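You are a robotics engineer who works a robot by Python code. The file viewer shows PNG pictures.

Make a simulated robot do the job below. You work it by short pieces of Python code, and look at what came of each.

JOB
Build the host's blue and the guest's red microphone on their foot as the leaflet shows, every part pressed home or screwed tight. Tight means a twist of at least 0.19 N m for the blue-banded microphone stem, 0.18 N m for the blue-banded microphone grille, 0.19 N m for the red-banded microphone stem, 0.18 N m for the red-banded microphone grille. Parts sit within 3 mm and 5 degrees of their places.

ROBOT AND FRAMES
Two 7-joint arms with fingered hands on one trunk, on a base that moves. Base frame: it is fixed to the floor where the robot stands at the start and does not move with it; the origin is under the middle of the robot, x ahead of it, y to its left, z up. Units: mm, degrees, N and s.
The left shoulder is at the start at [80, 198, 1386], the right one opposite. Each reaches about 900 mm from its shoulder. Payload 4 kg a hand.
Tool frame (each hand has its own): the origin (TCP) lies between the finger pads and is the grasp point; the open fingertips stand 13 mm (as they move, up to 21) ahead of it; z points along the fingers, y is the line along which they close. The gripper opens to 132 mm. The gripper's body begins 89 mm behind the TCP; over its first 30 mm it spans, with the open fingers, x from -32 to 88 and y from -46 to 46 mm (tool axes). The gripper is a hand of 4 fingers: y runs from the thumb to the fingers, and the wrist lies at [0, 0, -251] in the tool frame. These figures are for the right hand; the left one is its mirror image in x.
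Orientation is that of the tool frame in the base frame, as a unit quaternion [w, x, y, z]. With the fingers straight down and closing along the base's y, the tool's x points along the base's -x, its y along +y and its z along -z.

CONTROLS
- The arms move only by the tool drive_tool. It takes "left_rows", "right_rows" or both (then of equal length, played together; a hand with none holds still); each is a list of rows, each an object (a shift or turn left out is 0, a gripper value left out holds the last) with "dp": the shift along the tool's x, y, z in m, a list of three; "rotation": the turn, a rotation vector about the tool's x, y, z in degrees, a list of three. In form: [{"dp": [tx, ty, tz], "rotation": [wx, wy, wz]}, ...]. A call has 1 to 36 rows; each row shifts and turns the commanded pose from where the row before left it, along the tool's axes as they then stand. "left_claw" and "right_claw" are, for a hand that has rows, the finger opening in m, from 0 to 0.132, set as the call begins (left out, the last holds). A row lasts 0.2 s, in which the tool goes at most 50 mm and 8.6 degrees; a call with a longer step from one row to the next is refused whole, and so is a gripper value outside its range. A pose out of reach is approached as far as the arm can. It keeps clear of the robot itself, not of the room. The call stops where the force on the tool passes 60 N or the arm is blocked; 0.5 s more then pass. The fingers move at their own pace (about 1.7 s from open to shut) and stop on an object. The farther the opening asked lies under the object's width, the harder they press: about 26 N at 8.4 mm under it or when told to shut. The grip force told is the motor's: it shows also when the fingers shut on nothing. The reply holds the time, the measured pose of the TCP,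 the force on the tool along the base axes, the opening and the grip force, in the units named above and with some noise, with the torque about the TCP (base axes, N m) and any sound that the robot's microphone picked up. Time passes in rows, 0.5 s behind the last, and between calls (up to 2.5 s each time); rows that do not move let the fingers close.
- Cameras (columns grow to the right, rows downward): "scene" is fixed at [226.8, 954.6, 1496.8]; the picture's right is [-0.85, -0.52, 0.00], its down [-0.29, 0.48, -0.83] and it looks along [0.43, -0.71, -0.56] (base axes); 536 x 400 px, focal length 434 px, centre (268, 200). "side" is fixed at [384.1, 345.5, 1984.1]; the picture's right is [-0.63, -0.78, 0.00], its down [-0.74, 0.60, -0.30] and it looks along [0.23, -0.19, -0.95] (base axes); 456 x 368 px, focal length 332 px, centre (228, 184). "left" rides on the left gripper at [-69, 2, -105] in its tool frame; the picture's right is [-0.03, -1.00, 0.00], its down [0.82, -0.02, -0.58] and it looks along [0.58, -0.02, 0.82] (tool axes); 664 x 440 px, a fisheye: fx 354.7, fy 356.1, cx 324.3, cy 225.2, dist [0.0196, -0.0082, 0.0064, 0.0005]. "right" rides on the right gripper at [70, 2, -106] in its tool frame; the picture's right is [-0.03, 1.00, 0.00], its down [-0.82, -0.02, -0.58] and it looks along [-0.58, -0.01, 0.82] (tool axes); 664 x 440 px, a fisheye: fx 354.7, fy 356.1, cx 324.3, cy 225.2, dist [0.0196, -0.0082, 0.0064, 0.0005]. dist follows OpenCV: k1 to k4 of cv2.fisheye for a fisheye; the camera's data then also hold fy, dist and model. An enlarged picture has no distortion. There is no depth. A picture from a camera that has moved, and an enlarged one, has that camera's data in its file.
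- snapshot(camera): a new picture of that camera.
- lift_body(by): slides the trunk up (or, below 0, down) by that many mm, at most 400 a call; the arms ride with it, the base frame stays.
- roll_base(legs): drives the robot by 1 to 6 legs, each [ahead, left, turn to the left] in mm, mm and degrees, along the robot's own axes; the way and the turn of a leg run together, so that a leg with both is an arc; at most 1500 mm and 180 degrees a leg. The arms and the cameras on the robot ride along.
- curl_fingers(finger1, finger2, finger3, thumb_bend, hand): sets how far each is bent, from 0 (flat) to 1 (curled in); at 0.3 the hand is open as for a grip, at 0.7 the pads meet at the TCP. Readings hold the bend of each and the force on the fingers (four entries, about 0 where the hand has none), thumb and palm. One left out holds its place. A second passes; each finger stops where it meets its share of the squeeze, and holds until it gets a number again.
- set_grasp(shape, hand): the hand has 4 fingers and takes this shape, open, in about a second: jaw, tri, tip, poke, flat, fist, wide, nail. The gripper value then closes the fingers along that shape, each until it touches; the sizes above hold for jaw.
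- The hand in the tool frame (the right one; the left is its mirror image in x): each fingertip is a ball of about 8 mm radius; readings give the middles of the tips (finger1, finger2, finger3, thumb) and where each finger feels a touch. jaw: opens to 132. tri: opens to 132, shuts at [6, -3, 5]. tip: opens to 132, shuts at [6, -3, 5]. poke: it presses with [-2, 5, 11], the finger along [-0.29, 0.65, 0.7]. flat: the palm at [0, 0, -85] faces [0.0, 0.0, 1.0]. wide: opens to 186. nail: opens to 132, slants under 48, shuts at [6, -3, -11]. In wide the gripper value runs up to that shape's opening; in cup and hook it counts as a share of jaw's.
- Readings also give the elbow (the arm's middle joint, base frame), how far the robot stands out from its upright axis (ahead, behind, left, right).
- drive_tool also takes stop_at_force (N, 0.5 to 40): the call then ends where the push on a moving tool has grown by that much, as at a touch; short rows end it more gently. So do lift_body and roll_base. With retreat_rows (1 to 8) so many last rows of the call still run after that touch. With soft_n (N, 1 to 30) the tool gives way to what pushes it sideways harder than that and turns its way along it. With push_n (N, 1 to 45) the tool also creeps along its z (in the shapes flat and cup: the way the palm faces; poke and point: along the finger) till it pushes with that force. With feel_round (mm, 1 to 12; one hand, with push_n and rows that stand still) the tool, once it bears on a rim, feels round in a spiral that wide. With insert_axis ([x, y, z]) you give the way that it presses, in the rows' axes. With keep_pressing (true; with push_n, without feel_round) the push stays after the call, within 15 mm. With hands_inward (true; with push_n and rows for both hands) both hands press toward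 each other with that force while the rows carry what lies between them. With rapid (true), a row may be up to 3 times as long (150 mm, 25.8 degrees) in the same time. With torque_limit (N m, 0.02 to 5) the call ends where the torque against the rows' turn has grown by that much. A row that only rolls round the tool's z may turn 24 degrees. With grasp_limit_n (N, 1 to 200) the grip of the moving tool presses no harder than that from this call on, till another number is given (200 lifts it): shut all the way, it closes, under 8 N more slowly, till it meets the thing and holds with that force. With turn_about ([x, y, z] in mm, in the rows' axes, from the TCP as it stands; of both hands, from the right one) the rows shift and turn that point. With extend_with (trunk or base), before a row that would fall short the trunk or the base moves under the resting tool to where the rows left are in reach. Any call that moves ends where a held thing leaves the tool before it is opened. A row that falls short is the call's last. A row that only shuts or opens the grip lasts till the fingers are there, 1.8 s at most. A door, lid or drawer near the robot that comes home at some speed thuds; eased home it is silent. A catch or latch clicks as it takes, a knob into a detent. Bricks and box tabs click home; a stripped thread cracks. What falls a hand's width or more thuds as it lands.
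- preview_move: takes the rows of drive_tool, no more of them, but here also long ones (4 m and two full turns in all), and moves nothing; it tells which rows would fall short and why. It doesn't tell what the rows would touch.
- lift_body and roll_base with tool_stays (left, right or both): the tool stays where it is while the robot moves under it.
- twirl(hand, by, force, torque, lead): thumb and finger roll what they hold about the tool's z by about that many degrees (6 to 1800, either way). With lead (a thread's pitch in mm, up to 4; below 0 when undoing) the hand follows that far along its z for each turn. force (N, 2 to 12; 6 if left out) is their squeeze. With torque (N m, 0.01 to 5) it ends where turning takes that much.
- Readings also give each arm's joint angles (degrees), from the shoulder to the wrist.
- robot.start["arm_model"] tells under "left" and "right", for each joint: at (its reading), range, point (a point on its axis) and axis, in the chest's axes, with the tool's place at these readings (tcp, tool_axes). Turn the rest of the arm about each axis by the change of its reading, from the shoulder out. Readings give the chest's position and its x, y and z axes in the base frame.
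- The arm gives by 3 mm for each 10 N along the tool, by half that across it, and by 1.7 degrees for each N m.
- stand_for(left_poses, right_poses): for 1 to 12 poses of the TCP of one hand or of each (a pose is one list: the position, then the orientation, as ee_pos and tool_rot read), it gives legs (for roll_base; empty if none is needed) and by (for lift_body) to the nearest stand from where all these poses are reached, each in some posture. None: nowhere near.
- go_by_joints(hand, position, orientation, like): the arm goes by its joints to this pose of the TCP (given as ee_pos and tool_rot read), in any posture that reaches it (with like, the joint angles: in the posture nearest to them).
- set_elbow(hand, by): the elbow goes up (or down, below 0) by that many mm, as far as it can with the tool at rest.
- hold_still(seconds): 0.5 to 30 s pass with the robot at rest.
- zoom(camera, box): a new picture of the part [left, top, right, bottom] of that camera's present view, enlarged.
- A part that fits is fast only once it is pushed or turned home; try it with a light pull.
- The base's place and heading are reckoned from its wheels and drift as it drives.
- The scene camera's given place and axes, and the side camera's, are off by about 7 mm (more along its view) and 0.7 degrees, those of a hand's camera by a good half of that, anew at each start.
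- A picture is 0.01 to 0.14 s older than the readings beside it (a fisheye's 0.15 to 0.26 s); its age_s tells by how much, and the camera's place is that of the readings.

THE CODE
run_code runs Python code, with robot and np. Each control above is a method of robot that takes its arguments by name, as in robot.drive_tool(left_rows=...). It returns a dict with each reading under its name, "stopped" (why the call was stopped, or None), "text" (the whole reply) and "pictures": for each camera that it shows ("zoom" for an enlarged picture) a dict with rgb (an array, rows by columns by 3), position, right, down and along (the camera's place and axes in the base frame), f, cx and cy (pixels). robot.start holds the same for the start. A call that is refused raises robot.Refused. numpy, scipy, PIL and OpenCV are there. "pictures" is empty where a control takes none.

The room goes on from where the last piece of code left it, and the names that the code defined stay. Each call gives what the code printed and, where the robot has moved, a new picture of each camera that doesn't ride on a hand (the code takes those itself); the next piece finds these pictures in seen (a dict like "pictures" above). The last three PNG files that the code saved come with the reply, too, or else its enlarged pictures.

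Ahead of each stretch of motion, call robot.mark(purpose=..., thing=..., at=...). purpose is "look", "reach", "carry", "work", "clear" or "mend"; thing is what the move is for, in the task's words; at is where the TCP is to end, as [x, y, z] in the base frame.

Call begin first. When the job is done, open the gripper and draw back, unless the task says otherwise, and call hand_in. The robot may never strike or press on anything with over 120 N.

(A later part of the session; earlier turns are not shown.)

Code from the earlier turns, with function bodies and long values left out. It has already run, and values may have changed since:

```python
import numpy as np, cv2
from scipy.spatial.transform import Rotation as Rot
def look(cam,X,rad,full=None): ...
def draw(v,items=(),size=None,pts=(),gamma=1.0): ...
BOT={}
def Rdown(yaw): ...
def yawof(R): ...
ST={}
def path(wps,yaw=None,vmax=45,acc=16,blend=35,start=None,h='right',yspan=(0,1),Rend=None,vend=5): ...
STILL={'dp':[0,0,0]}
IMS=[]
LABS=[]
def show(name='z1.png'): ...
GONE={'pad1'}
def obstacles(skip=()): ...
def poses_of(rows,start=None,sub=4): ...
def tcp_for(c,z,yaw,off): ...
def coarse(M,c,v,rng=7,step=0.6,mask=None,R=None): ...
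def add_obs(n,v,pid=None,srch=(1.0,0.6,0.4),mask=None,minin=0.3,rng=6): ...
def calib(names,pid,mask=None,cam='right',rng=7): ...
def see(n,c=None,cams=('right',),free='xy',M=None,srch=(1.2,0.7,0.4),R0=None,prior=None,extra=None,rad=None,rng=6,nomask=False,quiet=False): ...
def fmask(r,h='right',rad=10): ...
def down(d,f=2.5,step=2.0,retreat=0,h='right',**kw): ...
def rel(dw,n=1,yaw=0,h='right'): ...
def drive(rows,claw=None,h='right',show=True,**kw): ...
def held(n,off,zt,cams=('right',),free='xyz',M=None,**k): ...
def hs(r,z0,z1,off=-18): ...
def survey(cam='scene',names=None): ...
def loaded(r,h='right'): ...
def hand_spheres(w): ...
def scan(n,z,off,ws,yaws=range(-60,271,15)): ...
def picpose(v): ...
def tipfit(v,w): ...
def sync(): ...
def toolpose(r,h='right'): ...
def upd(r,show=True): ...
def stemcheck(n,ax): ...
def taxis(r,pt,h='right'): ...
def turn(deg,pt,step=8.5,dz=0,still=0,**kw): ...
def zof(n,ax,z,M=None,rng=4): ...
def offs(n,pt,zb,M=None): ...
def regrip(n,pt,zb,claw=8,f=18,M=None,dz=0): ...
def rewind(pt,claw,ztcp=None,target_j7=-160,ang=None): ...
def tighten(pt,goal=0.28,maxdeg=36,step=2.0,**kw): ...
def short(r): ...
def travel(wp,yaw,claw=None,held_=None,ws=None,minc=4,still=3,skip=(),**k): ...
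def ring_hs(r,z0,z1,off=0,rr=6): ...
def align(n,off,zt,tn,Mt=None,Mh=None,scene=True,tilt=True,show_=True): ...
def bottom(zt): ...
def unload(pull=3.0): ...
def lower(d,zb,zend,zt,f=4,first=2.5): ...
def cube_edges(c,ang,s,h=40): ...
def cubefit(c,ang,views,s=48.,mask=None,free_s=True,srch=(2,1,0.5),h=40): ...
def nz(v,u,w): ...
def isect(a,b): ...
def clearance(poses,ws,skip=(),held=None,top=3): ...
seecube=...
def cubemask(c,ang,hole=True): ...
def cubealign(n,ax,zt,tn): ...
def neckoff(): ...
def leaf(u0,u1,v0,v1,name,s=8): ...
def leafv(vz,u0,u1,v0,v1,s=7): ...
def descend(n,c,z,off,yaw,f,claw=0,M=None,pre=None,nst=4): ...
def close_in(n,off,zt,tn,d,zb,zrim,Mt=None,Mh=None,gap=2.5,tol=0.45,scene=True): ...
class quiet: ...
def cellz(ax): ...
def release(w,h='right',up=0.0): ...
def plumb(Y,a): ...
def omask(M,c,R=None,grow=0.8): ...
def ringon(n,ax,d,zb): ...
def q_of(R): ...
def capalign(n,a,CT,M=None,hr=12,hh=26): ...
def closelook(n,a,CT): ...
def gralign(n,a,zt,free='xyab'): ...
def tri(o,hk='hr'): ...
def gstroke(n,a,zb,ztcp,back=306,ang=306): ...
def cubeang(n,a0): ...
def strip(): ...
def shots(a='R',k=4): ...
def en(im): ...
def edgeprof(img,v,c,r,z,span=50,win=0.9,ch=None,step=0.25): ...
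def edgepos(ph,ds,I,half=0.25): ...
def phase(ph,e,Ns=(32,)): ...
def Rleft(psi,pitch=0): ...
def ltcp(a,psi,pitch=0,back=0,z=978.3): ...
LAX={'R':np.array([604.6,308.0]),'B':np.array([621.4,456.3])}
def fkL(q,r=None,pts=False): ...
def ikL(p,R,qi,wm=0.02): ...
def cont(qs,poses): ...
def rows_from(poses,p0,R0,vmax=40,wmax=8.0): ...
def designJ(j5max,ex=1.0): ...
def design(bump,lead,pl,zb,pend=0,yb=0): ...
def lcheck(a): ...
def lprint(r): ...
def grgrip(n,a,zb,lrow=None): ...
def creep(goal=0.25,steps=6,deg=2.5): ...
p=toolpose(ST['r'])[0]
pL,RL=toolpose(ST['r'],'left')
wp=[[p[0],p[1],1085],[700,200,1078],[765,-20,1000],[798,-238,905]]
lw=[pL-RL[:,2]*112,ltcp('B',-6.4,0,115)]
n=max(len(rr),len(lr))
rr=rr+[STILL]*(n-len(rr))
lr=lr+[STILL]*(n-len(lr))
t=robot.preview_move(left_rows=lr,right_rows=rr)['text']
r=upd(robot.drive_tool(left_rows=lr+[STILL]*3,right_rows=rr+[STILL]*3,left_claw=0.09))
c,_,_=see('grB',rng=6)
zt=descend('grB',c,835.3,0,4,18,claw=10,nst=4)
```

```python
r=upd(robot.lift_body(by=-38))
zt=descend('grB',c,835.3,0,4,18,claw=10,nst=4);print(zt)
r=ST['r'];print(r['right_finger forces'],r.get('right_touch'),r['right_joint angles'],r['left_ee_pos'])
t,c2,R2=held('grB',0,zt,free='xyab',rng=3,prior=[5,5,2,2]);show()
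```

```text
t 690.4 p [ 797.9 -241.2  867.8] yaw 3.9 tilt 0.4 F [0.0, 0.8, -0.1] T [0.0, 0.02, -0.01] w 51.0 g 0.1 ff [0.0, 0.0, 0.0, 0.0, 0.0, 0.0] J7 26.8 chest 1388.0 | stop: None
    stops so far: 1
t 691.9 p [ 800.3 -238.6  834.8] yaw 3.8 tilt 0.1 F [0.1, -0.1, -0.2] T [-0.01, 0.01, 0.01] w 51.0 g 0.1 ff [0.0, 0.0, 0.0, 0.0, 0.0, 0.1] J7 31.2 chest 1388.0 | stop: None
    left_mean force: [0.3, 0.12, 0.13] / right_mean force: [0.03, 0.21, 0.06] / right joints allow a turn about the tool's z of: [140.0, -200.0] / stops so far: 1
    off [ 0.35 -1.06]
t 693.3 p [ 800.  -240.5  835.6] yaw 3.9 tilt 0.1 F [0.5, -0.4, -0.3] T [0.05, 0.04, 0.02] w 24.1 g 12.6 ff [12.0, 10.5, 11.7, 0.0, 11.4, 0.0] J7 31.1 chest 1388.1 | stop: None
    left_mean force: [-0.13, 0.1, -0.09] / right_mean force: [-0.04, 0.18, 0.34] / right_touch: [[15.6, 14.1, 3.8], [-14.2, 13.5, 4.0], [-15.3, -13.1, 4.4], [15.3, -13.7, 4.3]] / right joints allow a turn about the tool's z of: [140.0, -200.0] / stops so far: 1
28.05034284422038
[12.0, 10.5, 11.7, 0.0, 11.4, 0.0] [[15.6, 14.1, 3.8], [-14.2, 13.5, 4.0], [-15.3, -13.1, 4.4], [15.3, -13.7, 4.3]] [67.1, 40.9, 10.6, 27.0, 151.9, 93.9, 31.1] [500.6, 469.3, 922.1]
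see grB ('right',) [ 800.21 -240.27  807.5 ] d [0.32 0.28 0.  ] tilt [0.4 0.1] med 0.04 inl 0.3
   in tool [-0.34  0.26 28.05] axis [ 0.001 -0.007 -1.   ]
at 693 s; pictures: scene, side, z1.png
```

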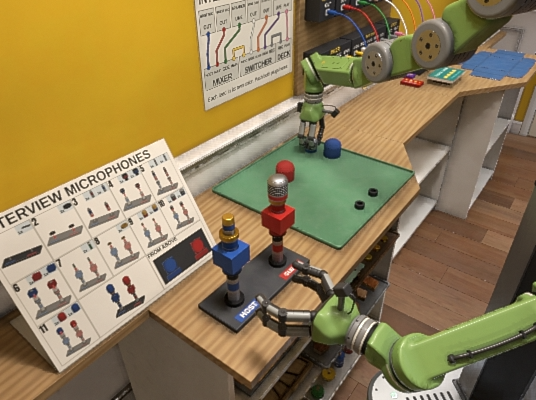

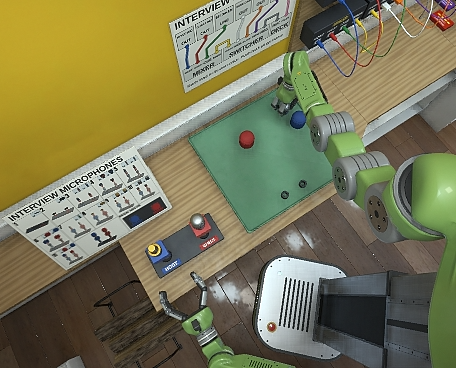

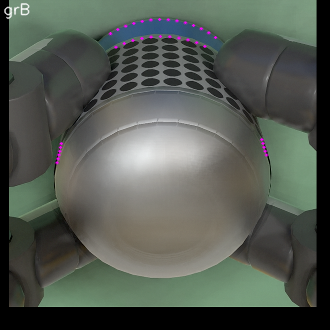

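```python
GONE.add('grB');IMS.clear();LABS.clear()
robot.mark(purpose='carry',thing='blue-banded grille to the host microphone',at=[621.5,456.3,1030])
p=toolpose(ST['r'])[0]
wp=[[p[0]-2,p[1]+2,895],[765,-20,1010],[700,240,1088],[621.5,456.3,1092],[621.5,456.3,1077]]
rr=path(wp,212,blend=25,yspan=(0.12,0.92),vmax=36)
ps=poses_of(rr);print(len(rr),[round(yawof(R)) for _,R in ps[::12]])
cl=clearance(ps,[22],held=ring_hs(21,-22,28,0),top=5);print(cl)
tL=ltcp('B',-6.4,z=978.0)
lr=path([ltcp('B',-6.4,0,85,z=978),tL],None,h='left',Rend=Rleft(-6.4),blend=20,vmax=20,acc=8)
n=len(rr);lr=[STILL]*(n-len(lr)-4)+lr+[STILL]*4
t=robot.preview_move(left_rows=lr,right_rows=rr)['text'];print(n,t)
```

```text
28 [4, 4, -9, -29, -51, -76, -100, -122, -140, -148]
[('capb', 15.8), ('foamB', 23.1), ('cellpb', 29.7), ('grr', 34.1), ('patchbox', 35.4)]
28 right hand would fall short: row 21, 22, 23, 24, 25, 26, 27 (row 21: joint 6, 7 at its end (1 is at the shoulder); short by 7.0 mm and 2.0 degrees; another posture of the arm reaches the last pose; with extend_with the robot looks for a place from which the rows are in reach)
left fingertips at the last pose, as now bent (base frame): [[629.0, 509.0, 978.0], [630.0, 509.0, 942.0], [618.0, 404.0, 942.0], [618.0, 404.0, 978.0]]
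right fingertips at the last pose, as now bent (base frame): [[644.0, 452.0, 1073.0], [613.0, 433.0, 1073.0], [594.0, 464.0, 1073.0], [626.0, 483.0, 1073.0]]
at 693 s; pictures: scene, side
```

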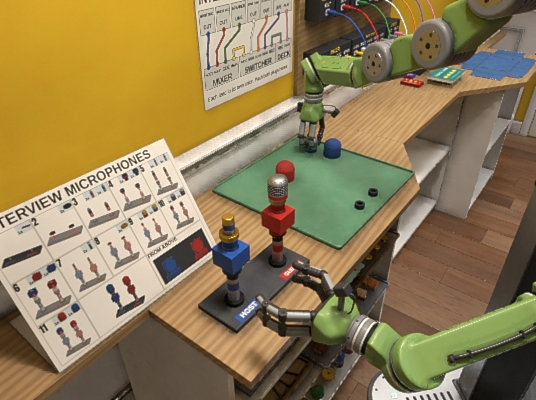

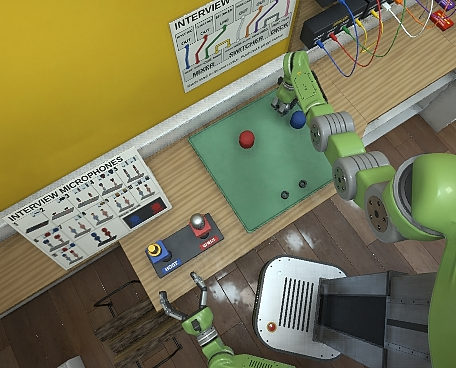

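```python
def path2(wps,dyaw,yspan=(0.1,0.95),n=None,**k):
    p0,R0=toolpose(ST['r']);y0=yawof(R0)
    ps=poses_of(path(wps,y0,**k),sub=1);P=np.array([p0]+[p for p,_ in ps]) if np.linalg.norm(ps[0][0]-p0)>1e-3 else np.array([p for p,_ in ps])
    n=n or len(P)-1;u=np.linspace(0,len(P)-1,n+1);P=np.array([np.interp(u,np.arange(len(P)),P[:,i]) for i in range(3)]).T
    s=(np.arange(n)+.5)/n;w=np.clip(np.minimum((s-yspan[0]),(yspan[1]-s))/0.08,0,1);Y=y0+dyaw*np.r_[0,np.cumsum(w)]/w.sum()
    RR=[R0]+[Rdown(y) for y in Y[1:]]
    return [{'dp':(RR[i].T@(P[i+1]-P[i])/1000).tolist(),'rotation':np.degrees(Rot.from_matrix(RR[i].T@RR[i+1]).as_rotvec()).tolist()} for i in range(n)]
rr=path2(wp,200,yspan=(0.1,0.97),n=31,blend=25,vmax=36)
print(max(np.linalg.norm(x['rotation']) for x in rr),max(np.linalg.norm(x['dp']) for x in rr))
ps=poses_of(rr);print(len(rr),[round(yawof(R)) for _,R in ps[::12]],ps[-1][0])
cl=clearance(ps,[22],held=ring_hs(21,-22,28,0),top=6);print(cl)
lr=path([ltcp('B',-6.4,0,85,z=978),tL],None,h='left',Rend=Rleft(-6.4),blend=20,vmax=20,acc=8)
n=len(rr);lr=[STILL]*(n-len(lr)-4)+lr+[STILL]*4
t=robot.preview_move(left_rows=lr,right_rows=rr)['text'];print(n,t)
```

```text
8.144499178981958 0.029361753652692873
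31 [4, 4, 18, 42, 67, 91, 115, 140, 164, -171, -156] [ 621.5  456.3 1077. ]
[('capb', 15.8), ('foamB', 23.1), ('cellpb', 29.7), ('grr', 34.2), ('patchbox', 35.4), ('bodyb', 38.8)]
31 every row is in reach
left fingertips at the last pose, as now bent (base frame): [[629.0, 509.0, 978.0], [630.0, 509.0, 942.0], [618.0, 404.0, 942.0], [618.0, 404.0, 978.0]]
right fingertips at the last pose, as now bent (base frame): [[644.0, 448.0, 1073.0], [610.0, 434.0, 1073.0], [596.0, 467.0, 1073.0], [630.0, 481.0, 1073.0]]
at 693 s; pictures: scene, side
```

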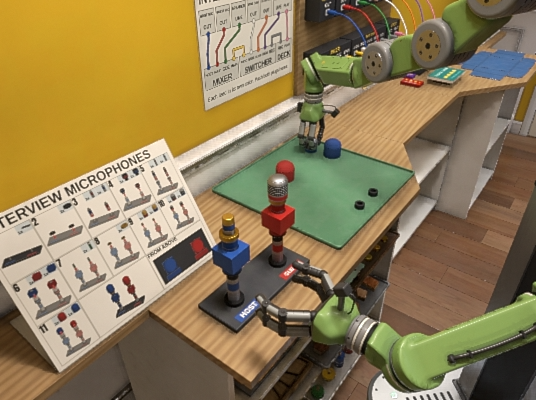

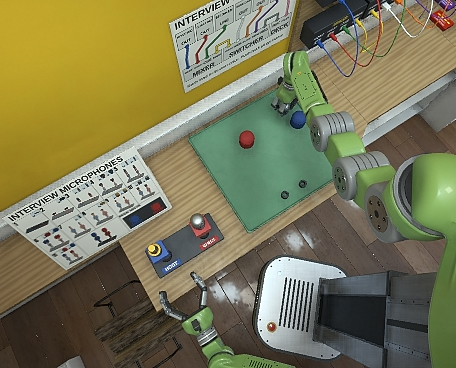

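```python
r=upd(robot.drive_tool(left_rows=lr+[STILL]*3,right_rows=rr+[STILL]*3));lprint(r)
o=gralign('grB','b',zt);d=tri(o);show()
```

```text
t 701.3 p [ 619.9  456.  1078.2] yaw -156.0 tilt 0.1 F [-0.5, 0.0, -0.7] T [0.0, -0.02, 0.03] w 23.5 g 12.8 ff [12.9, 12.6, 13.7, 0.1, 14.2, 0.0] J7 -110.1 chest 1388.0 | stop: None
    left_mean force: [0.18, 0.05, 0.12] / right_mean force: [0.24, 0.05, -0.36] / right_touch: [[14.3, 13.7, 3.8], [-14.0, 14.1, 2.8], [-15.6, -14.6, 4.1], [14.6, -13.6, 4.1]] / left joints allow a turn about the tool's z of: [160.0, -200.0] / right joints allow a turn about the tool's z of: [300.0, -60.0] / stops so far: 1
{'ee_pos': [617.5, 457.5, 959.2], 'ft_force': [0.6, 0.3, -0.3], 'wrist_torque': [-0.01, -0.03, 0.01], 'finger forces': [0.0, 0.0, 0.0, 0.0, 0.1, 0.1], 'bend': [0.43, 0.43, 0.43, 0.44], 'touch': None, 'grasp_force': 0.0, 'fingertips': [[-17.6, 53.1, 4.6], [18.3, 52.8, 6.3], [17.1, -53.3, 4.5], [-18.2, -52.7, 4.9]]}
see grB ('right',) [ 620.56  456.03 1050.19] d [0.61 0.08 0.  ] tilt [ 0.4 -3.9] med 0.04 inl 0.3
   in tool [ 0.59  0.17 28.05] axis [-0.066 -0.02  -0.998]
see ringb ('right',) [621.51 457.43 990.  ] d [-0.19  1.13  0.  ] tilt [0. 0.] med 0.09 inl 0.42
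see capb ('right',) [ 620.78  457.09 1010.5 ] d [-0.92  0.79  0.  ] tilt [0. 0.] med 0.06 inl 0.21
see grB ('scene',) [ 621.48  454.   1050.19] d [ 0.92 -2.04  0.  ] tilt [0. 0.] med 0.04 inl 0.26
see capb ('scene',) [ 621.47  455.61 1010.5 ] d [-0.23 -0.69  0.  ] tilt [0. 0.] med 0.04 inl 0.5
see ringb ('scene',) [622.02 455.45 990.  ] d [ 0.32 -0.85  0.  ] tilt [0. 0.] med 0.08 inl 0.51
hr - hc [0.95 1.39]
hn - hc [0.22 1.06]
sn - sc [-0.01  1.61]
sr - sc [0.54 1.45]
sn - sr [-0.55  0.16]
hn - hr [-0.74 -0.34]
=> shift [0.22 1.35] res [ 0.   0.1 -0.3  0.1]
at 701 s; pictures: scene, side, z1.png
```

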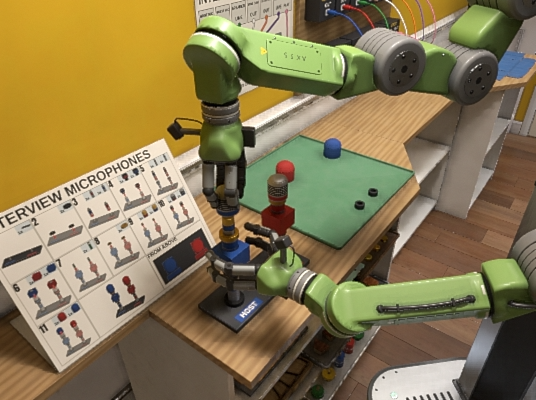

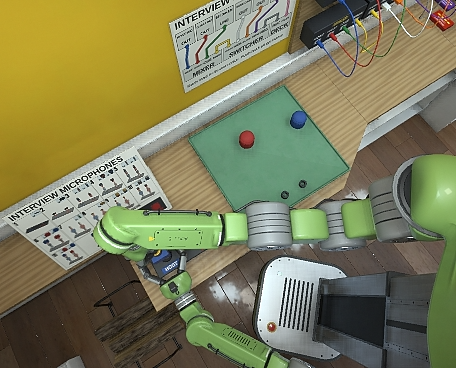

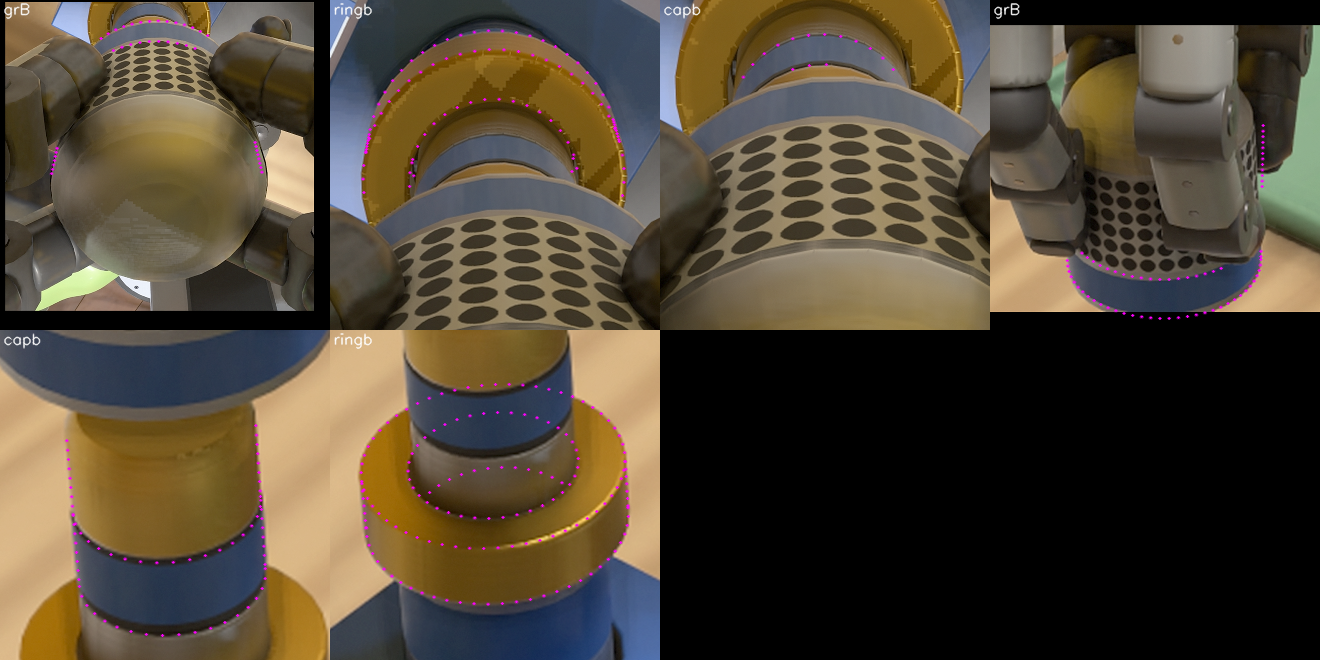

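```python
robot.mark(purpose='work',thing='blue-banded grille onto the neck',at=[621.5,456.5,1030])
r=drive(rel([0.3,1.0,-10.5],2)+[STILL]*3)
IMS.clear();LABS.clear()
o=gralign('grB','b',zt,free='xy');d=tri(o);show()
```

```text
t 702.8 p [ 620.9  457.4 1066.4] yaw -155.9 tilt 0.1 F [-0.4, -0.4, -1.0] T [0.0, -0.01, -0.04] w 23.8 g 13.0 ff [12.5, 12.7, 13.5, 0.0, 14.2, 0.0] J7 -109.0 chest 1388.0 | stop: None
    left_mean force: [-0.2, 0.16, 0.1] / right_mean force: [-0.09, -0.16, -0.35] / right_touch: [[15.0, 14.4, 4.3], [-14.5, 13.2, 3.8], [-15.4, -12.6, 4.0], [15.3, -14.2, 4.5]] / right joints allow a turn about the tool's z of: [300.0, -60.0] / stops so far: 1
see grB ('right',) [ 621.04  457.42 1038.38] d [0.14 0.01 0.  ] tilt [0. 0.] med 0.02 inl 0.29
   in tool [ 0.13  0.05 28.05] axis [ 0.001  0.    -1.   ]
see ringb ('right',) [621.63 457.97 990.  ] d [-0.07  1.67  0.  ] tilt [0. 0.] med 0.07 inl 0.38
    hn hidden
see grB ('scene',) [ 623.08  453.71 1038.38] d [ 2.04 -3.71  0.  ] tilt [0. 0.] med 0.03 inl 0.32
see capb ('scene',) [ 621.41  455.58 1010.5 ] d [-0.29 -0.72  0.  ] tilt [0. 0.] med 0.05 inl 0.3
see ringb ('scene',) [621.99 455.48 990.  ] d [ 0.29 -0.82  0.  ] tilt [0. 0.] med 0.08 inl 0.47
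hr - hc [0.59 0.55]
sn - sc [-1.67  1.87]
sr - sc [-1.08  1.77]
sn - sr [-0.58  0.09]
=> shift [-0.44  0.35] res [-0.1  0.1 -0.6  0.8]
at 703 s; pictures: scene, side, z1.png
```

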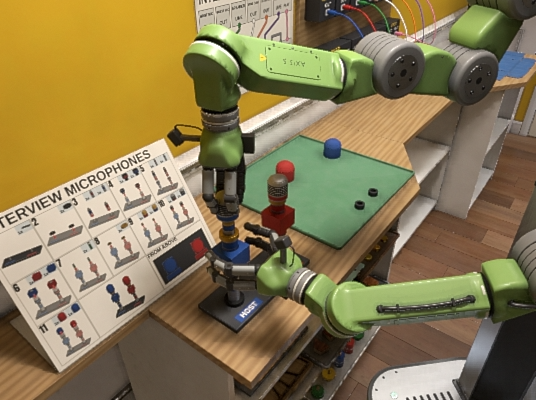

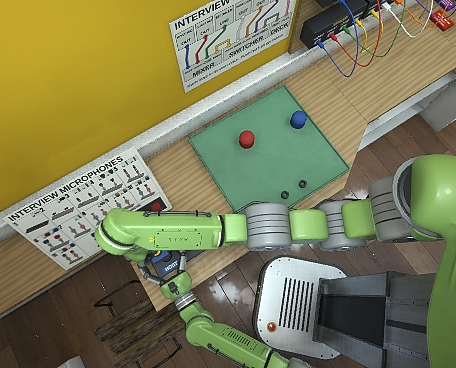

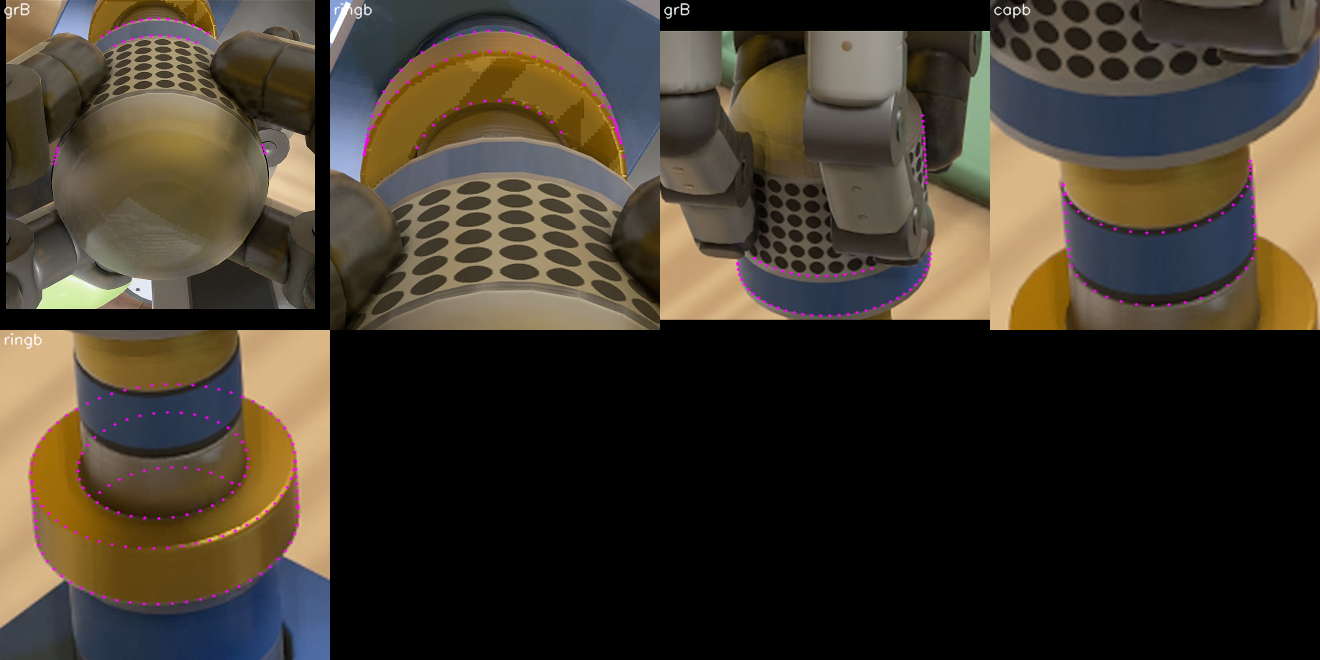

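```python
r=drive(rel([-0.2,0.2,-2],1)+rel([0,0,-8],3)+rel([0,0,-18],5)+rel([0,0,-14],7),stop_at_force=4);print('bottom',bottom(zt))
lcheck('B')
```

```text
t 706.4 p [ 619.4  457.3 1031.4] yaw -156.0 tilt 0.0 F [1.0, 0.6, -1.2] T [0.03, 0.02, -0.02] w 23.9 g 16.4 ff [16.4, 14.7, 16.3, 0.0, 17.2, 0.0] J7 -105.8 chest 1387.9 | stop: stopped in row 16 (right hand): the force on the tool changed by as much as was asked; the commanded pose now lies on the row's line, as far along as the tool got
    right_touch: [[15.1, 13.8, 3.6], [-14.2, 14.8, 3.7], [-14.5, -12.5, 4.2], [15.0, -14.0, 4.4]] / right joints allow a turn about the tool's z of: [300.0, -70.0] / stops so far: 1 / stopped in row 16 (right hand): the force on the tool changed by as much as was asked; the commanded pose now lies on the row's line, as far along as the tool got
bottom 1003.8
left [617.6 457.9 959. ] [-12.6, -2.5, 17.8, 61.1, 120.3, -41.9, -12.8] tips [[627.9, 510.2, 976.6], [629.5, 509.7, 940.7], [616.3, 404.4, 941.9], [616.9, 405.0, 977.2]]
see ringb ('left',) [617.18 460.27 989.5 ] d [-4.52  3.97 -0.5 ] tilt [0. 0.] med 0.08 inl 0.36
ring in left tool [-30.5   2.3  -0.8]
at 706 s; pictures: scene, side, z1.png
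```

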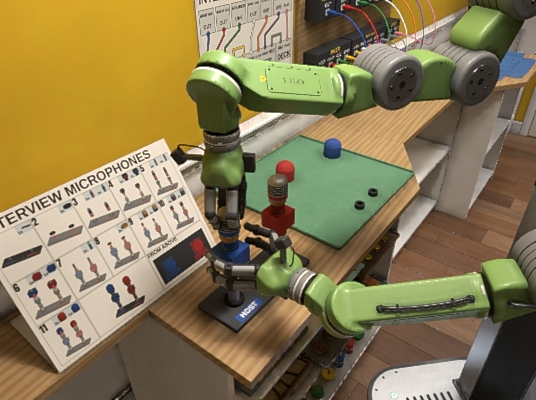

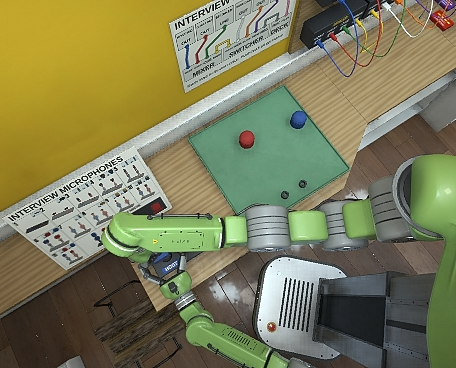

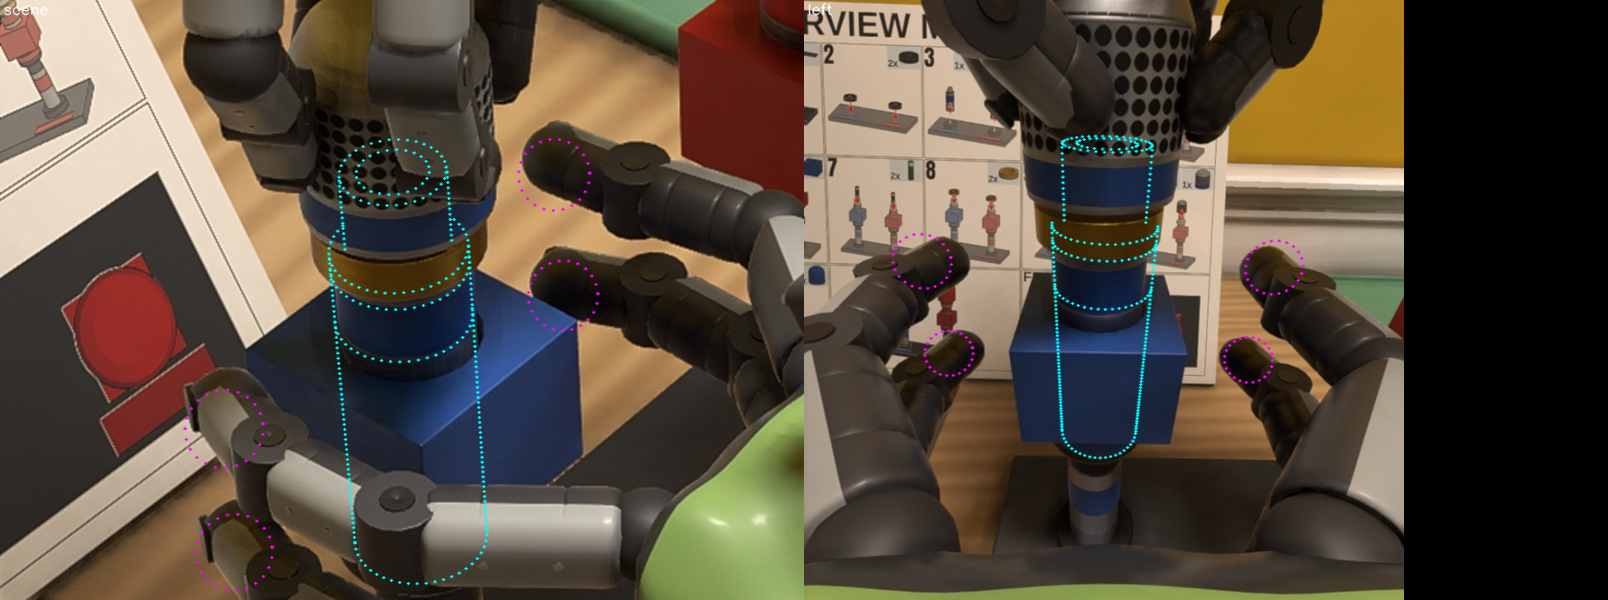

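```python
robot.mark(purpose='work',thing="hold the host microphone's body",at=tL.tolist())
r=upd(robot.drive_tool(left_rows=[{'dp':[-0.0005,0.001,-0.0015]}]+[STILL]*7,left_claw=0.01,grasp_limit_n=22));lprint(r)
```

```text
t 708.5 p [ 619.5  457.5 1031.4] yaw -156.0 tilt 0.0 F [-0.2, 0.0, 0.8] T [0.02, 0.02, -0.04] w 24.2 g 12.9 ff [13.2, 13.7, 13.8, 0.1, 16.1, 0.0] J7 -105.8 chest 1388.4 | stop: None
    left_mean force: [0.44, 0.75, 0.04] / left_touch: [[-17.8, 13.8, 5.4], [18.7, 25.6, 5.5], [18.2, -26.2, 4.9], [-18.2, -15.1, 4.9]] / right_mean force: [0.64, 0.43, 0.03] / right_touch: [[15.0, 14.1, 3.5], [-14.8, 13.8, 3.8], [-15.1, -12.7, 4.1], [15.2, -14.5, 3.9]] / left joints allow a turn about the tool's z of: [160.0, -200.0] / stops so far: 1
{'ee_pos': [617.0, 459.4, 960.4], 'ft_force': [0.9, 2.0, 0.0], 'wrist_torque': [-0.03, 0.02, -0.07], 'finger forces': [20.2, 19.3, 19.4, 0.1, 17.7, 0.1], 'bend': [0.64, 0.56, 0.57, 0.62], 'touch': [[-17.8, 13.8, 5.4], [18.7, 25.6, 5.5], [18.2, -26.2, 4.9], [-18.2, -15.1, 4.9]], 'grasp_force': 22.3, 'fingertips': [[-18.2, 18.9, 6.0], [17.9, 31.3, 5.3], [17.4, -30.8, 4.9], [-18.2, -20.2, 5.0]]}
at 709 s; pictures: scene, side
```

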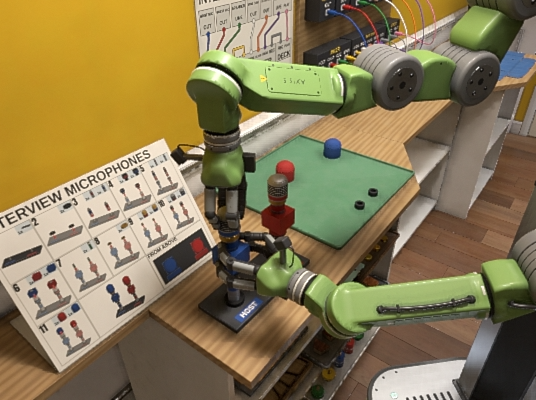

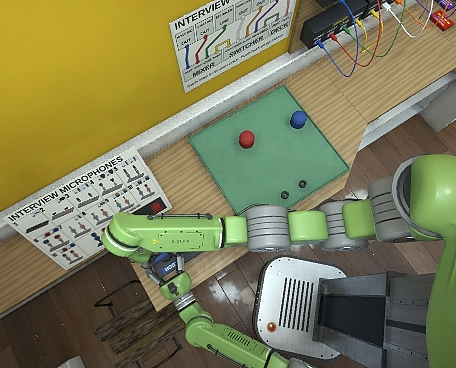

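```python
PT=[0.0,0.1,0]
def gapshot(a='B'):
    IMS.append(draw(look('left',np.r_[LAX[a]+[-18,2],1000],12),[],400));LABS.append('left')
IMS.clear();LABS.clear();gapshot()
t=robot.preview_move(right_rows=[{'rotation':[0,0,8.2]}]*34)['text'];print(t[:250]);assert t.startswith('every')
print(clearance(poses_of([{'rotation':[0,0,8.2]}]*36),[46],top=6,skip=['capb','ringb','bodyb','cellpb']))
robot.mark(purpose='work',thing='screw the blue-banded grille tight',at=[621.5,456.5,1027])
r=turn(280,PT,push_n=4,torque_limit=0.2);lprint(r)
gapshot();show()
```

```text
every row is in reach
right fingertips at the last pose, as now bent (base frame): [[632.0, 481.0, 1027.0], [641.0, 446.0, 1027.0], [608.0, 437.0, 1027.0], [598.0, 473.0, 1027.0]]
Traceback (most recent call last):
  File "code192", line 7, in <module>
    print(clearance(poses_of([{'rotation':[0,0,8.2]}]*36),[46],top=6,skip=['capb','ringb','bodyb','cellpb']))
                    ~~~~~~~~^^^^^^^^^^^^^^^^^^^^^^^^^^^^^
KeyError: 'dp'
at 709 s; pictures: scene, side, 2170_zoom.png
```

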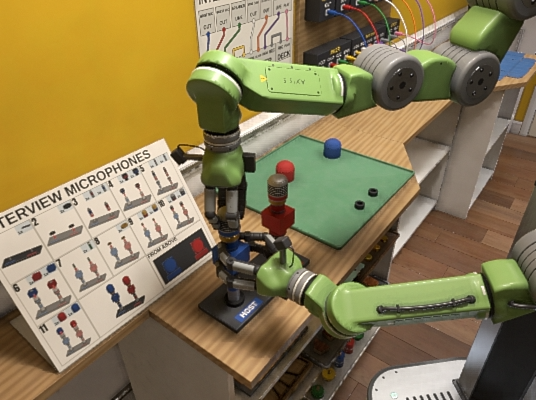

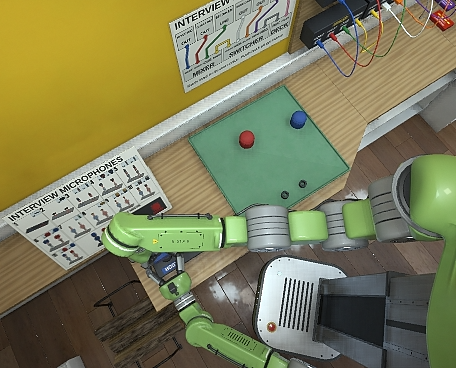

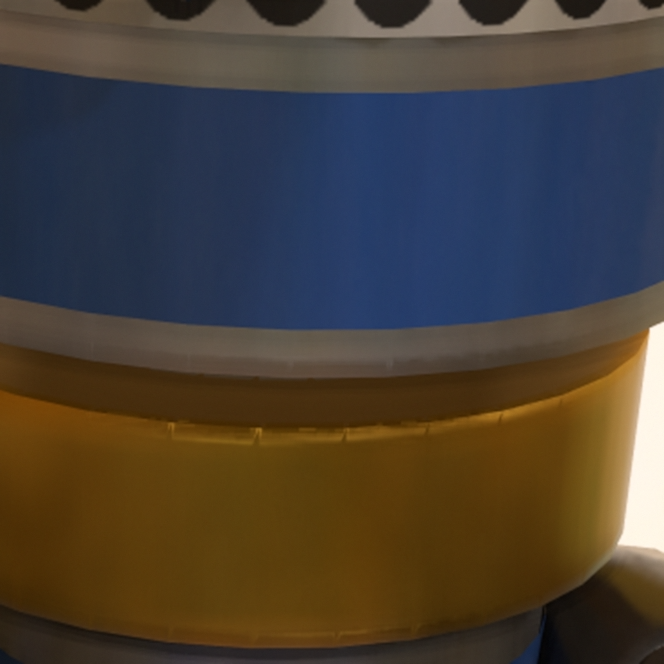

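```python
cl=clearance(poses_of([{'dp':[0,0,0],'rotation':[0,0,10]}]*36),[46],top=6,skip=['capb','ringb','bodyb','cellpb']);print(cl);assert cl[0][1]>10
robot.mark(purpose='work',thing='screw the blue-banded grille tight',at=[621.5,456.5,1027])
r=turn(280,PT,push_n=4,torque_limit=0.2);lprint(r)
gapshot();show()
```

```text
[('cubeb', 51.9), ('grr', 68.5), ('capr', 79.7), ('ringr', 85.7), ('bodyr', 88.2), ('cellpr', 88.4)]
t 715.6 p [ 620.4  457.5 1031. ] yaw -75.9 tilt 0.3 F [1.7, -2.2, 2.3] T [0.0, -0.03, 0.03] w 24.3 g 18.2 ff [18.5, 19.5, 20.1, 0.0, 20.6, 0.0] J7 149.8 chest 1388.4 | stop: None
    left_touch: [[-17.1, 14.4, 5.0], [18.7, 25.8, 5.0], [17.7, -26.0, 5.1], [-17.8, -14.7, 5.1]] / right_touch: [[15.3, 14.2, 4.2], [-14.7, 14.1, 3.7], [-15.1, -13.1, 3.2], [15.3, -13.7, 3.7]] / right joints allow a turn about the tool's z of: [20.0, -350.0] / stops so far: 1
    axis torque 0.03
{'ee_pos': [616.8, 459.5, 960.4], 'ft_force': [2.9, 3.0, 0.2], 'wrist_torque': [-0.03, 0.03, 0.0], 'finger forces': [20.7, 20.3, 20.2, 0.0, 16.9, 0.0], 'bend': [0.64, 0.56, 0.57, 0.62], 'touch': [[-17.1, 14.4, 5.0], [18.7, 25.8, 5.0], [17.7, -26.0, 5.1], [-17.8, -14.7, 5.1]], 'grasp_force': 21.9, 'fingertips': [[-18.2, 18.9, 6.0], [17.9, 31.3, 5.3], [17.4, -30.8, 4.9], [-18.2, -20.2, 5.0]]}
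at 716 s; pictures: scene, side, z1.png
```

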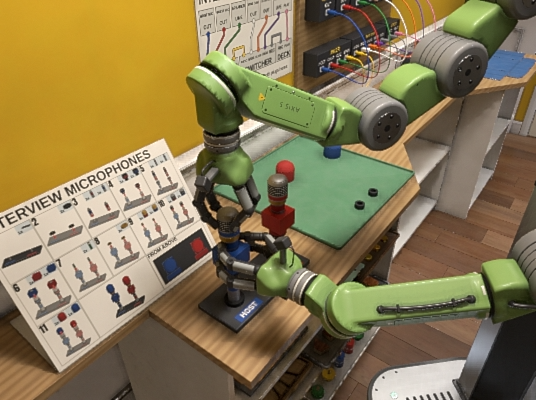

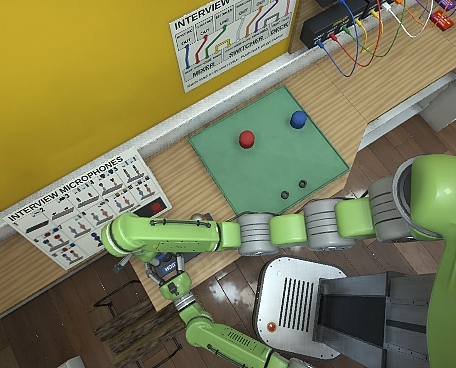

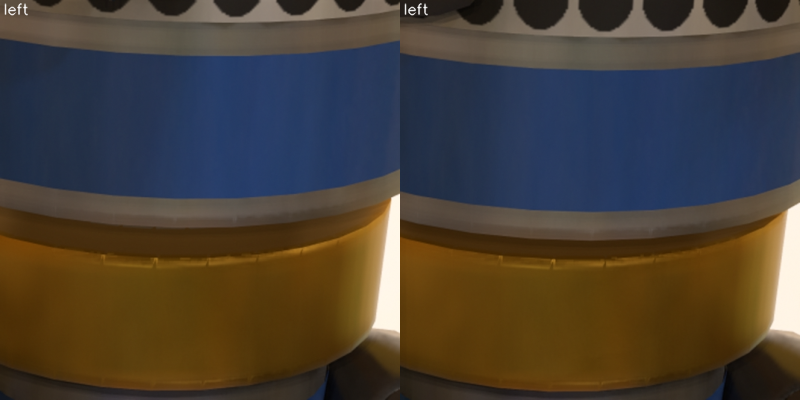

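```python
r=gstroke('grB','B',1002.7,1028);lprint(r)
IMS.clear();LABS.clear();gapshot();show()
```

```text
t 717.6 p [ 619.6  458.  1029.1] yaw -75.9 tilt 0.3 F [-0.7, -0.5, 0.2] T [0.02, 0.02, -0.03] w 46.2 g 0.1 ff [0.0, 0.0, 0.0, 0.1, 0.1, 0.0] J7 149.7 chest 1388.4 | stop: None
    left_mean force: [2.3, 2.66, -0.08] / left_touch: [[-18.7, 12.7, 4.7], [18.3, 25.9, 5.4], [18.1, -26.7, 4.9], [-17.7, -14.9, 5.1]] / right_mean force: [0.67, -1.26, 1.08] / right joints allow a turn about the tool's z of: [20.0, -350.0] / stops so far: 1
see grB ('right',) [ 620.93  457.88 1002.7 ] d [0.13 0.43 0.  ] tilt [0. 0.] med 0.05 inl 0.81
   off [ 0.42 -0.18 -0.  ] axis [-0.29  1.43  0.  ]
t 723.0 p [ 620.3  457.1 1027.5] yaw -130.2 tilt 0.1 F [2.0, 0.5, -4.6] T [-0.02, -0.04, -0.04] w 22.6 g 18.4 ff [17.7, 15.0, 16.8, 0.0, 14.7, 0.0] J7 -130.6 chest 1388.3 | stop: None
    left_mean force: [0.99, 2.82, 0.24] / left_touch: [[-17.9, 13.9, 5.2], [17.2, 26.1, 5.4], [17.9, -26.5, 3.6], [-18.0, -16.0, 5.0]] / right_mean force: [0.99, -0.44, -0.24] / right_touch: [[16.3, 14.1, 4.3], [-13.2, 14.2, 4.9], [-15.1, -14.1, 4.3], [15.5, -13.9, 4.4]] / right joints allow a turn about the tool's z of: [330.0, -40.0] / stops so far: 1
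t 730.4 p [ 620.5  456.8 1026. ] yaw -65.9 tilt 0.2 F [1.0, -3.2, 3.0] T [-0.01, -0.02, 0.04] w 23.6 g 18.2 ff [19.6, 16.8, 20.4, 0.1, 15.3, 0.0] J7 142.0 chest 1388.4 | stop: None
    left_touch: [[-18.8, 14.2, 5.2], [18.2, 26.3, 5.0], [18.5, -25.8, 3.9], [-18.5, -14.4, 5.2]] / right_touch: [[15.0, 12.7, 3.6], [-15.2, 14.0, 4.0], [-16.3, -14.3, 4.3], [14.7, -14.0, 3.5]] / right joints allow a turn about the tool's z of: [30.0, -340.0] / stops so far: 1
    axis torque 0.04
   turned 295.7
{'ee_pos': [616.6, 459.5, 960.4], 'ft_force': [0.4, 4.0, -0.3], 'wrist_torque': [-0.07, -0.01, 0.01], 'finger forces': [19.6, 21.3, 21.2, 0.1, 15.9, 0.1], 'bend': [0.63, 0.56, 0.57, 0.62], 'touch': [[-18.8, 14.2, 5.2], [18.2, 26.3, 5.0], [18.5, -25.8, 3.9], [-18.5, -14.4, 5.2]], 'grasp_force': 21.9, 'fingertips': [[-17.2, 18.5, 5.8], [17.9, 31.3, 5.3], [18.0, -29.8, 5.1], [-17.8, -19.1, 5.8]]}
at 730 s; pictures: scene, side, z1.png
```

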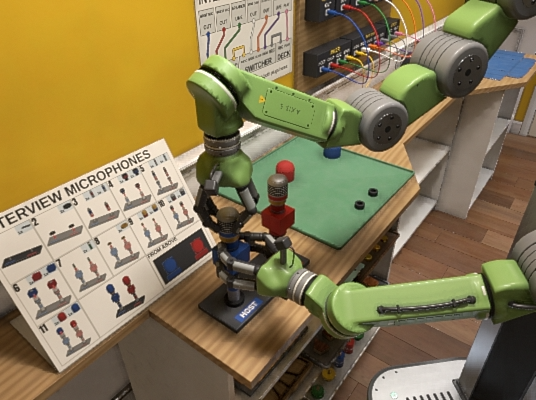

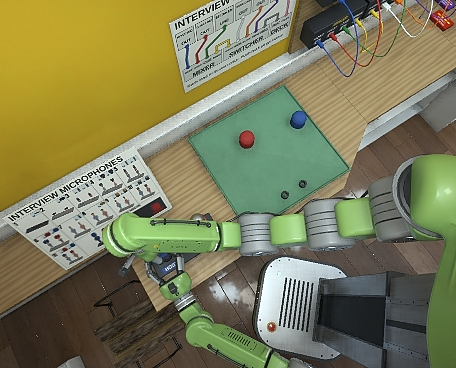

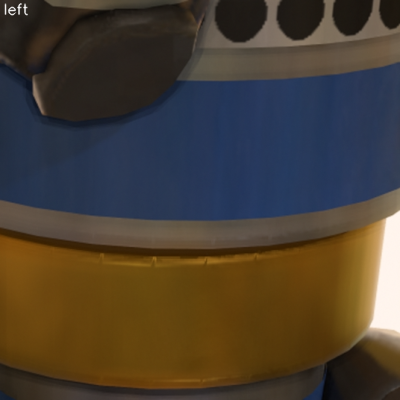

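```python
def gregrip(n,a,zb,ztcp,back=306):
    r=rewind(PT,46,ztcp=ztcp,ang=min(back,ST['r']['right_joint angles'][6]+175))
    p,R=toolpose(r);c0=p+R@[PT[0],PT[1],0];c0[2]=zb
    c,_,_=see(n,c0,('right',),'xy',rng=3);e=R.T@(c-c0);print('   off',e.round(2))
    if np.hypot(e[0],e[1])>3.5: show();raise RuntimeError('far off')
    r=drive([{'dp':[e[0]*.7/1000,e[1]*.7/1000,0]}]+[STILL]*3,claw=6,grasp_limit_n=20)
    if min(r['right_finger forces'][i] for i in(0,1,2,4))<3: r=drive([STILL]*2)
    return r
r=gregrip('grB','B',1001.5,1028,back=296);y0=yawof(toolpose(r)[1])
r=turn(285,PT,step=8.0,push_n=3,torque_limit=0.14);print('turned',(y0-yawof(toolpose(r)[1]))%360);lprint(r)
IMS.clear();LABS.clear();gapshot();show()
```

```text
t 733.0 p [ 619.9  457.6 1023.7] yaw -66.0 tilt 0.2 F [-0.5, 0.8, 0.4] T [0.0, 0.0, 0.02] w 45.9 g 0.0 ff [0.1, 0.0, 0.0, 0.0, 0.0, 0.0] J7 141.8 chest 1388.4 | stop: None
    left_mean force: [1.76, 2.8, 0.12] / left_touch: [[-18.3, 13.9, 4.6], [18.5, 25.6, 5.3], [17.2, -25.4, 4.4], [-16.9, -15.1, 5.3]] / right_mean force: [0.35, -0.8, 0.7] / right joints allow a turn about the tool's z of: [30.0, -340.0] / stops so far: 1
see grB ('right',) [ 619.52  456.54 1001.5 ] d [ 0.95 -0.1   0.  ] tilt [0. 0.] med 0.08 inl 0.79
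   off [0.53 0.8  0.  ]
t 738.7 p [ 620.6  455.8 1025.8] yaw -129.8 tilt 0.2 F [-0.7, 1.5, 0.2] T [0.01, -0.04, 0.0] w 22.7 g 14.0 ff [13.6, 10.3, 12.2, 0.1, 10.5, 0.1] J7 -132.0 chest 1391.1 | stop: None
    left_mean force: [1.87, 1.96, 0.34] / left_touch: [[-18.7, 13.5, 4.8], [17.7, 25.2, 4.9], [18.3, -25.9, 5.0], [-18.1, -14.8, 4.6]] / right_mean force: [-0.62, 1.29, -0.06] / right_touch: [[15.1, 14.0, 5.2], [-14.9, 13.0, 3.8], [-15.0, -12.7, 5.4], [15.9, -13.4, 4.0]] / right joints allow a turn about the tool's z of: [330.0, -40.0] / stops so far: 1
t 746.4 p [ 620.3  457.4 1024.4] yaw -55.0 tilt 0.2 F [-0.9, -0.4, 3.2] T [0.0, 0.02, 0.02] w 23.2 g 19.7 ff [21.7, 17.8, 20.6, 0.0, 19.4, 0.1] J7 132.1 chest 1392.3 | stop: None
    left_touch: [[-17.9, 13.9, 5.0], [18.5, 26.1, 4.7], [18.2, -26.0, 3.9], [-19.0, -15.6, 5.2]] / right_touch: [[14.6, 14.0, 3.9], [-14.4, 13.0, 4.3], [-14.7, -13.0, 4.2], [14.9, -13.7, 4.0]] / right joints allow a turn about the tool's z of: [40.0, -330.0] / stops so far: 1
    axis torque 0.02
turned 285.26859563558867
{'ee_pos': [616.6, 459.5, 960.2], 'ft_force': [2.5, 2.7, 0.7], 'wrist_torque': [0.02, -0.04, -0.04], 'finger forces': [19.3, 21.6, 21.9, 0.0, 16.2, 0.1], 'bend': [0.63, 0.56, 0.57, 0.62], 'touch': [[-17.9, 13.9, 5.0], [18.5, 26.1, 4.7], [18.2, -26.0, 3.9], [-19.0, -15.6, 5.2]], 'grasp_force': 22.0, 'fingertips': [[-17.2, 18.5, 5.8], [17.9, 31.3, 5.3], [17.6, -29.6, 5.4], [-19.4, -19.7, 5.0]]}
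at 746 s; pictures: scene, side, z1.png
```

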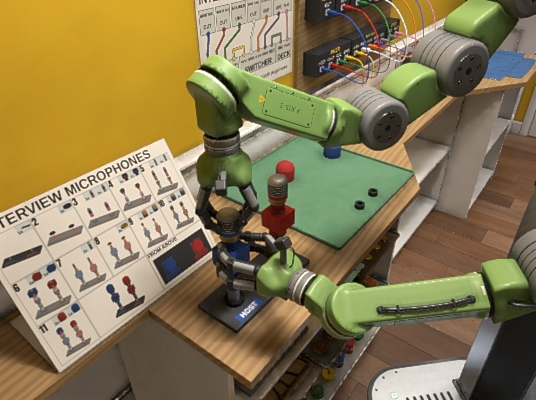

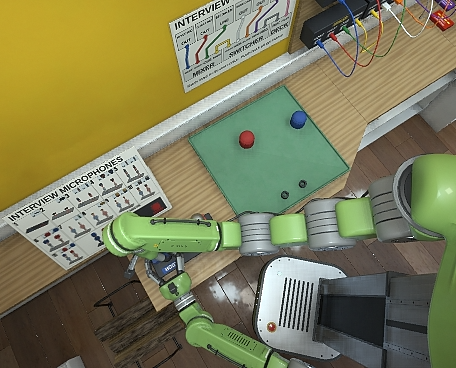

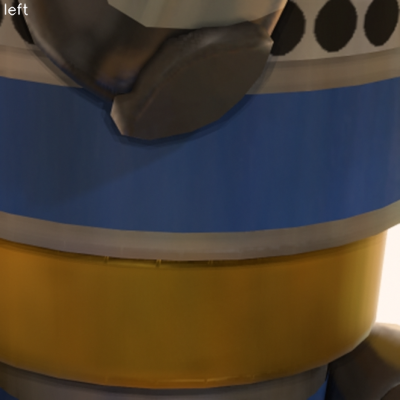

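```python
r=gregrip('grB','B',1000.6,1028,back=296);y0=yawof(toolpose(r)[1])
r=turn(198,PT,step=5.5,push_n=3,torque_limit=0.13)
if not r['stopped']: r=turn(85,PT,step=4,push_n=3,torque_limit=0.13)
print('turned',(y0-yawof(toolpose(r)[1]))%360);lprint(r)
IMS.clear();LABS.clear();gapshot();show()
```

```text
t 748.5 p [ 619.6  455.2 1020.6] yaw -54.7 tilt 0.2 F [-0.6, -0.9, 0.0] T [0.0, -0.01, 0.02] w 45.3 g 0.1 ff [0.1, 0.0, 0.1, 0.0, 0.0, 0.1] J7 132.2 chest 1392.3 | stop: None
    left_mean force: [2.07, 2.8, -0.01] / left_touch: [[-17.8, 14.4, 5.2], [18.3, 25.7, 5.1], [17.9, -26.0, 4.3], [-19.5, -14.8, 5.0]] / right_mean force: [-0.24, 0.0, 1.15] / right joints allow a turn about the tool's z of: [40.0, -330.0] / stops so far: 1
see grB ('right',) [ 620.52  457.48 1000.6 ] d [0.81 0.18 0.  ] tilt [0. 0.] med 0.05 inl 0.84
   off [0.55 0.62 0.  ]
t 753.9 p [ 619.5  456.3 1028.5] yaw -118.9 tilt 0.1 F [-1.2, 0.2, 0.3] T [0.05, 0.04, 0.0] w 21.4 g 14.0 ff [11.8, 12.3, 11.8, 0.0, 12.7, 0.1] J7 -143.2 chest 1392.3 | stop: None
    left_mean force: [2.05, 2.12, 0.77] / left_touch: [[-18.9, 14.6, 5.0], [18.0, 25.6, 4.9], [18.0, -26.4, 4.5], [-18.5, -15.2, 5.4]] / right_mean force: [-0.27, 1.07, 0.01] / right_touch: [[15.4, 14.1, 4.7], [-14.5, 14.6, 3.8], [-15.4, -14.5, 4.5], [15.8, -13.1, 4.2]] / right joints allow a turn about the tool's z of: [340.0, -30.0] / stops so far: 1
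t 761.6 p [ 621.8  456.1 1028.2] yaw 43.1 tilt 0.2 F [-0.5, 0.6, 3.6] T [0.01, 0.0, 0.06] w 22.0 g 20.5 ff [19.9, 21.4, 19.3, 0.0, 21.3, 0.1] J7 39.4 chest 1392.3 | stop: None
    left_touch: [[-17.7, 13.8, 5.2], [17.9, 26.3, 4.6], [18.3, -25.8, 3.9], [-18.7, -14.9, 4.9]] / right_touch: [[15.4, 14.3, 4.0], [-15.2, 13.9, 4.1], [-15.2, -12.7, 4.3], [15.3, -12.7, 3.8]] / right joints allow a turn about the tool's z of: [140.0, -230.0] / stops so far: 1
    axis torque 0.06
t 766.1 p [ 622.   457.6 1026.4] yaw -19.3 tilt 0.1 F [0.0, 1.7, 1.2] T [0.03, -0.02, 0.07] w 22.0 g 20.4 ff [21.1, 21.9, 20.6, 0.0, 22.4, 0.0] J7 96.9 chest 1392.3 | stop: stopped in row 17 (right hand): the torque grew by the amount asked; the commanded pose is now the measured one
    left_touch: [[-17.7, 14.5, 4.3], [18.1, 25.8, 5.2], [17.7, -26.3, 4.6], [-19.3, -14.4, 4.8]] / right_touch: [[15.2, 13.9, 4.1], [-15.2, 13.9, 4.0], [-15.2, -14.1, 3.8], [15.1, -13.2, 3.4]] / right joints allow a turn about the tool's z of: [80.0, -290.0] / stops so far: 1 / stopped in row 17 (right hand): the torque grew by the amount asked; the commanded pose is now the measured one
    axis torque 0.07
turned 260.460382415809
{'ee_pos': [616.6, 459.2, 960.2], 'ft_force': [0.5, -0.6, 0.2], 'wrist_torque': [0.0, -0.04, -0.1], 'finger forces': [19.0, 21.6, 22.2, 0.0, 18.2, 0.1], 'bend': [0.63, 0.56, 0.57, 0.62], 'touch': [[-17.7, 14.5, 4.3], [18.1, 25.8, 5.2], [17.7, -26.3, 4.6], [-19.3, -14.4, 4.8]], 'grasp_force': 21.6, 'fingertips': [[-17.2, 18.5, 5.8], [17.9, 31.3, 5.3], [18.3, -29.8, 3.9], [-19.0, -19.3, 4.8]]}
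at 766 s; pictures: scene, side, z1.png
```

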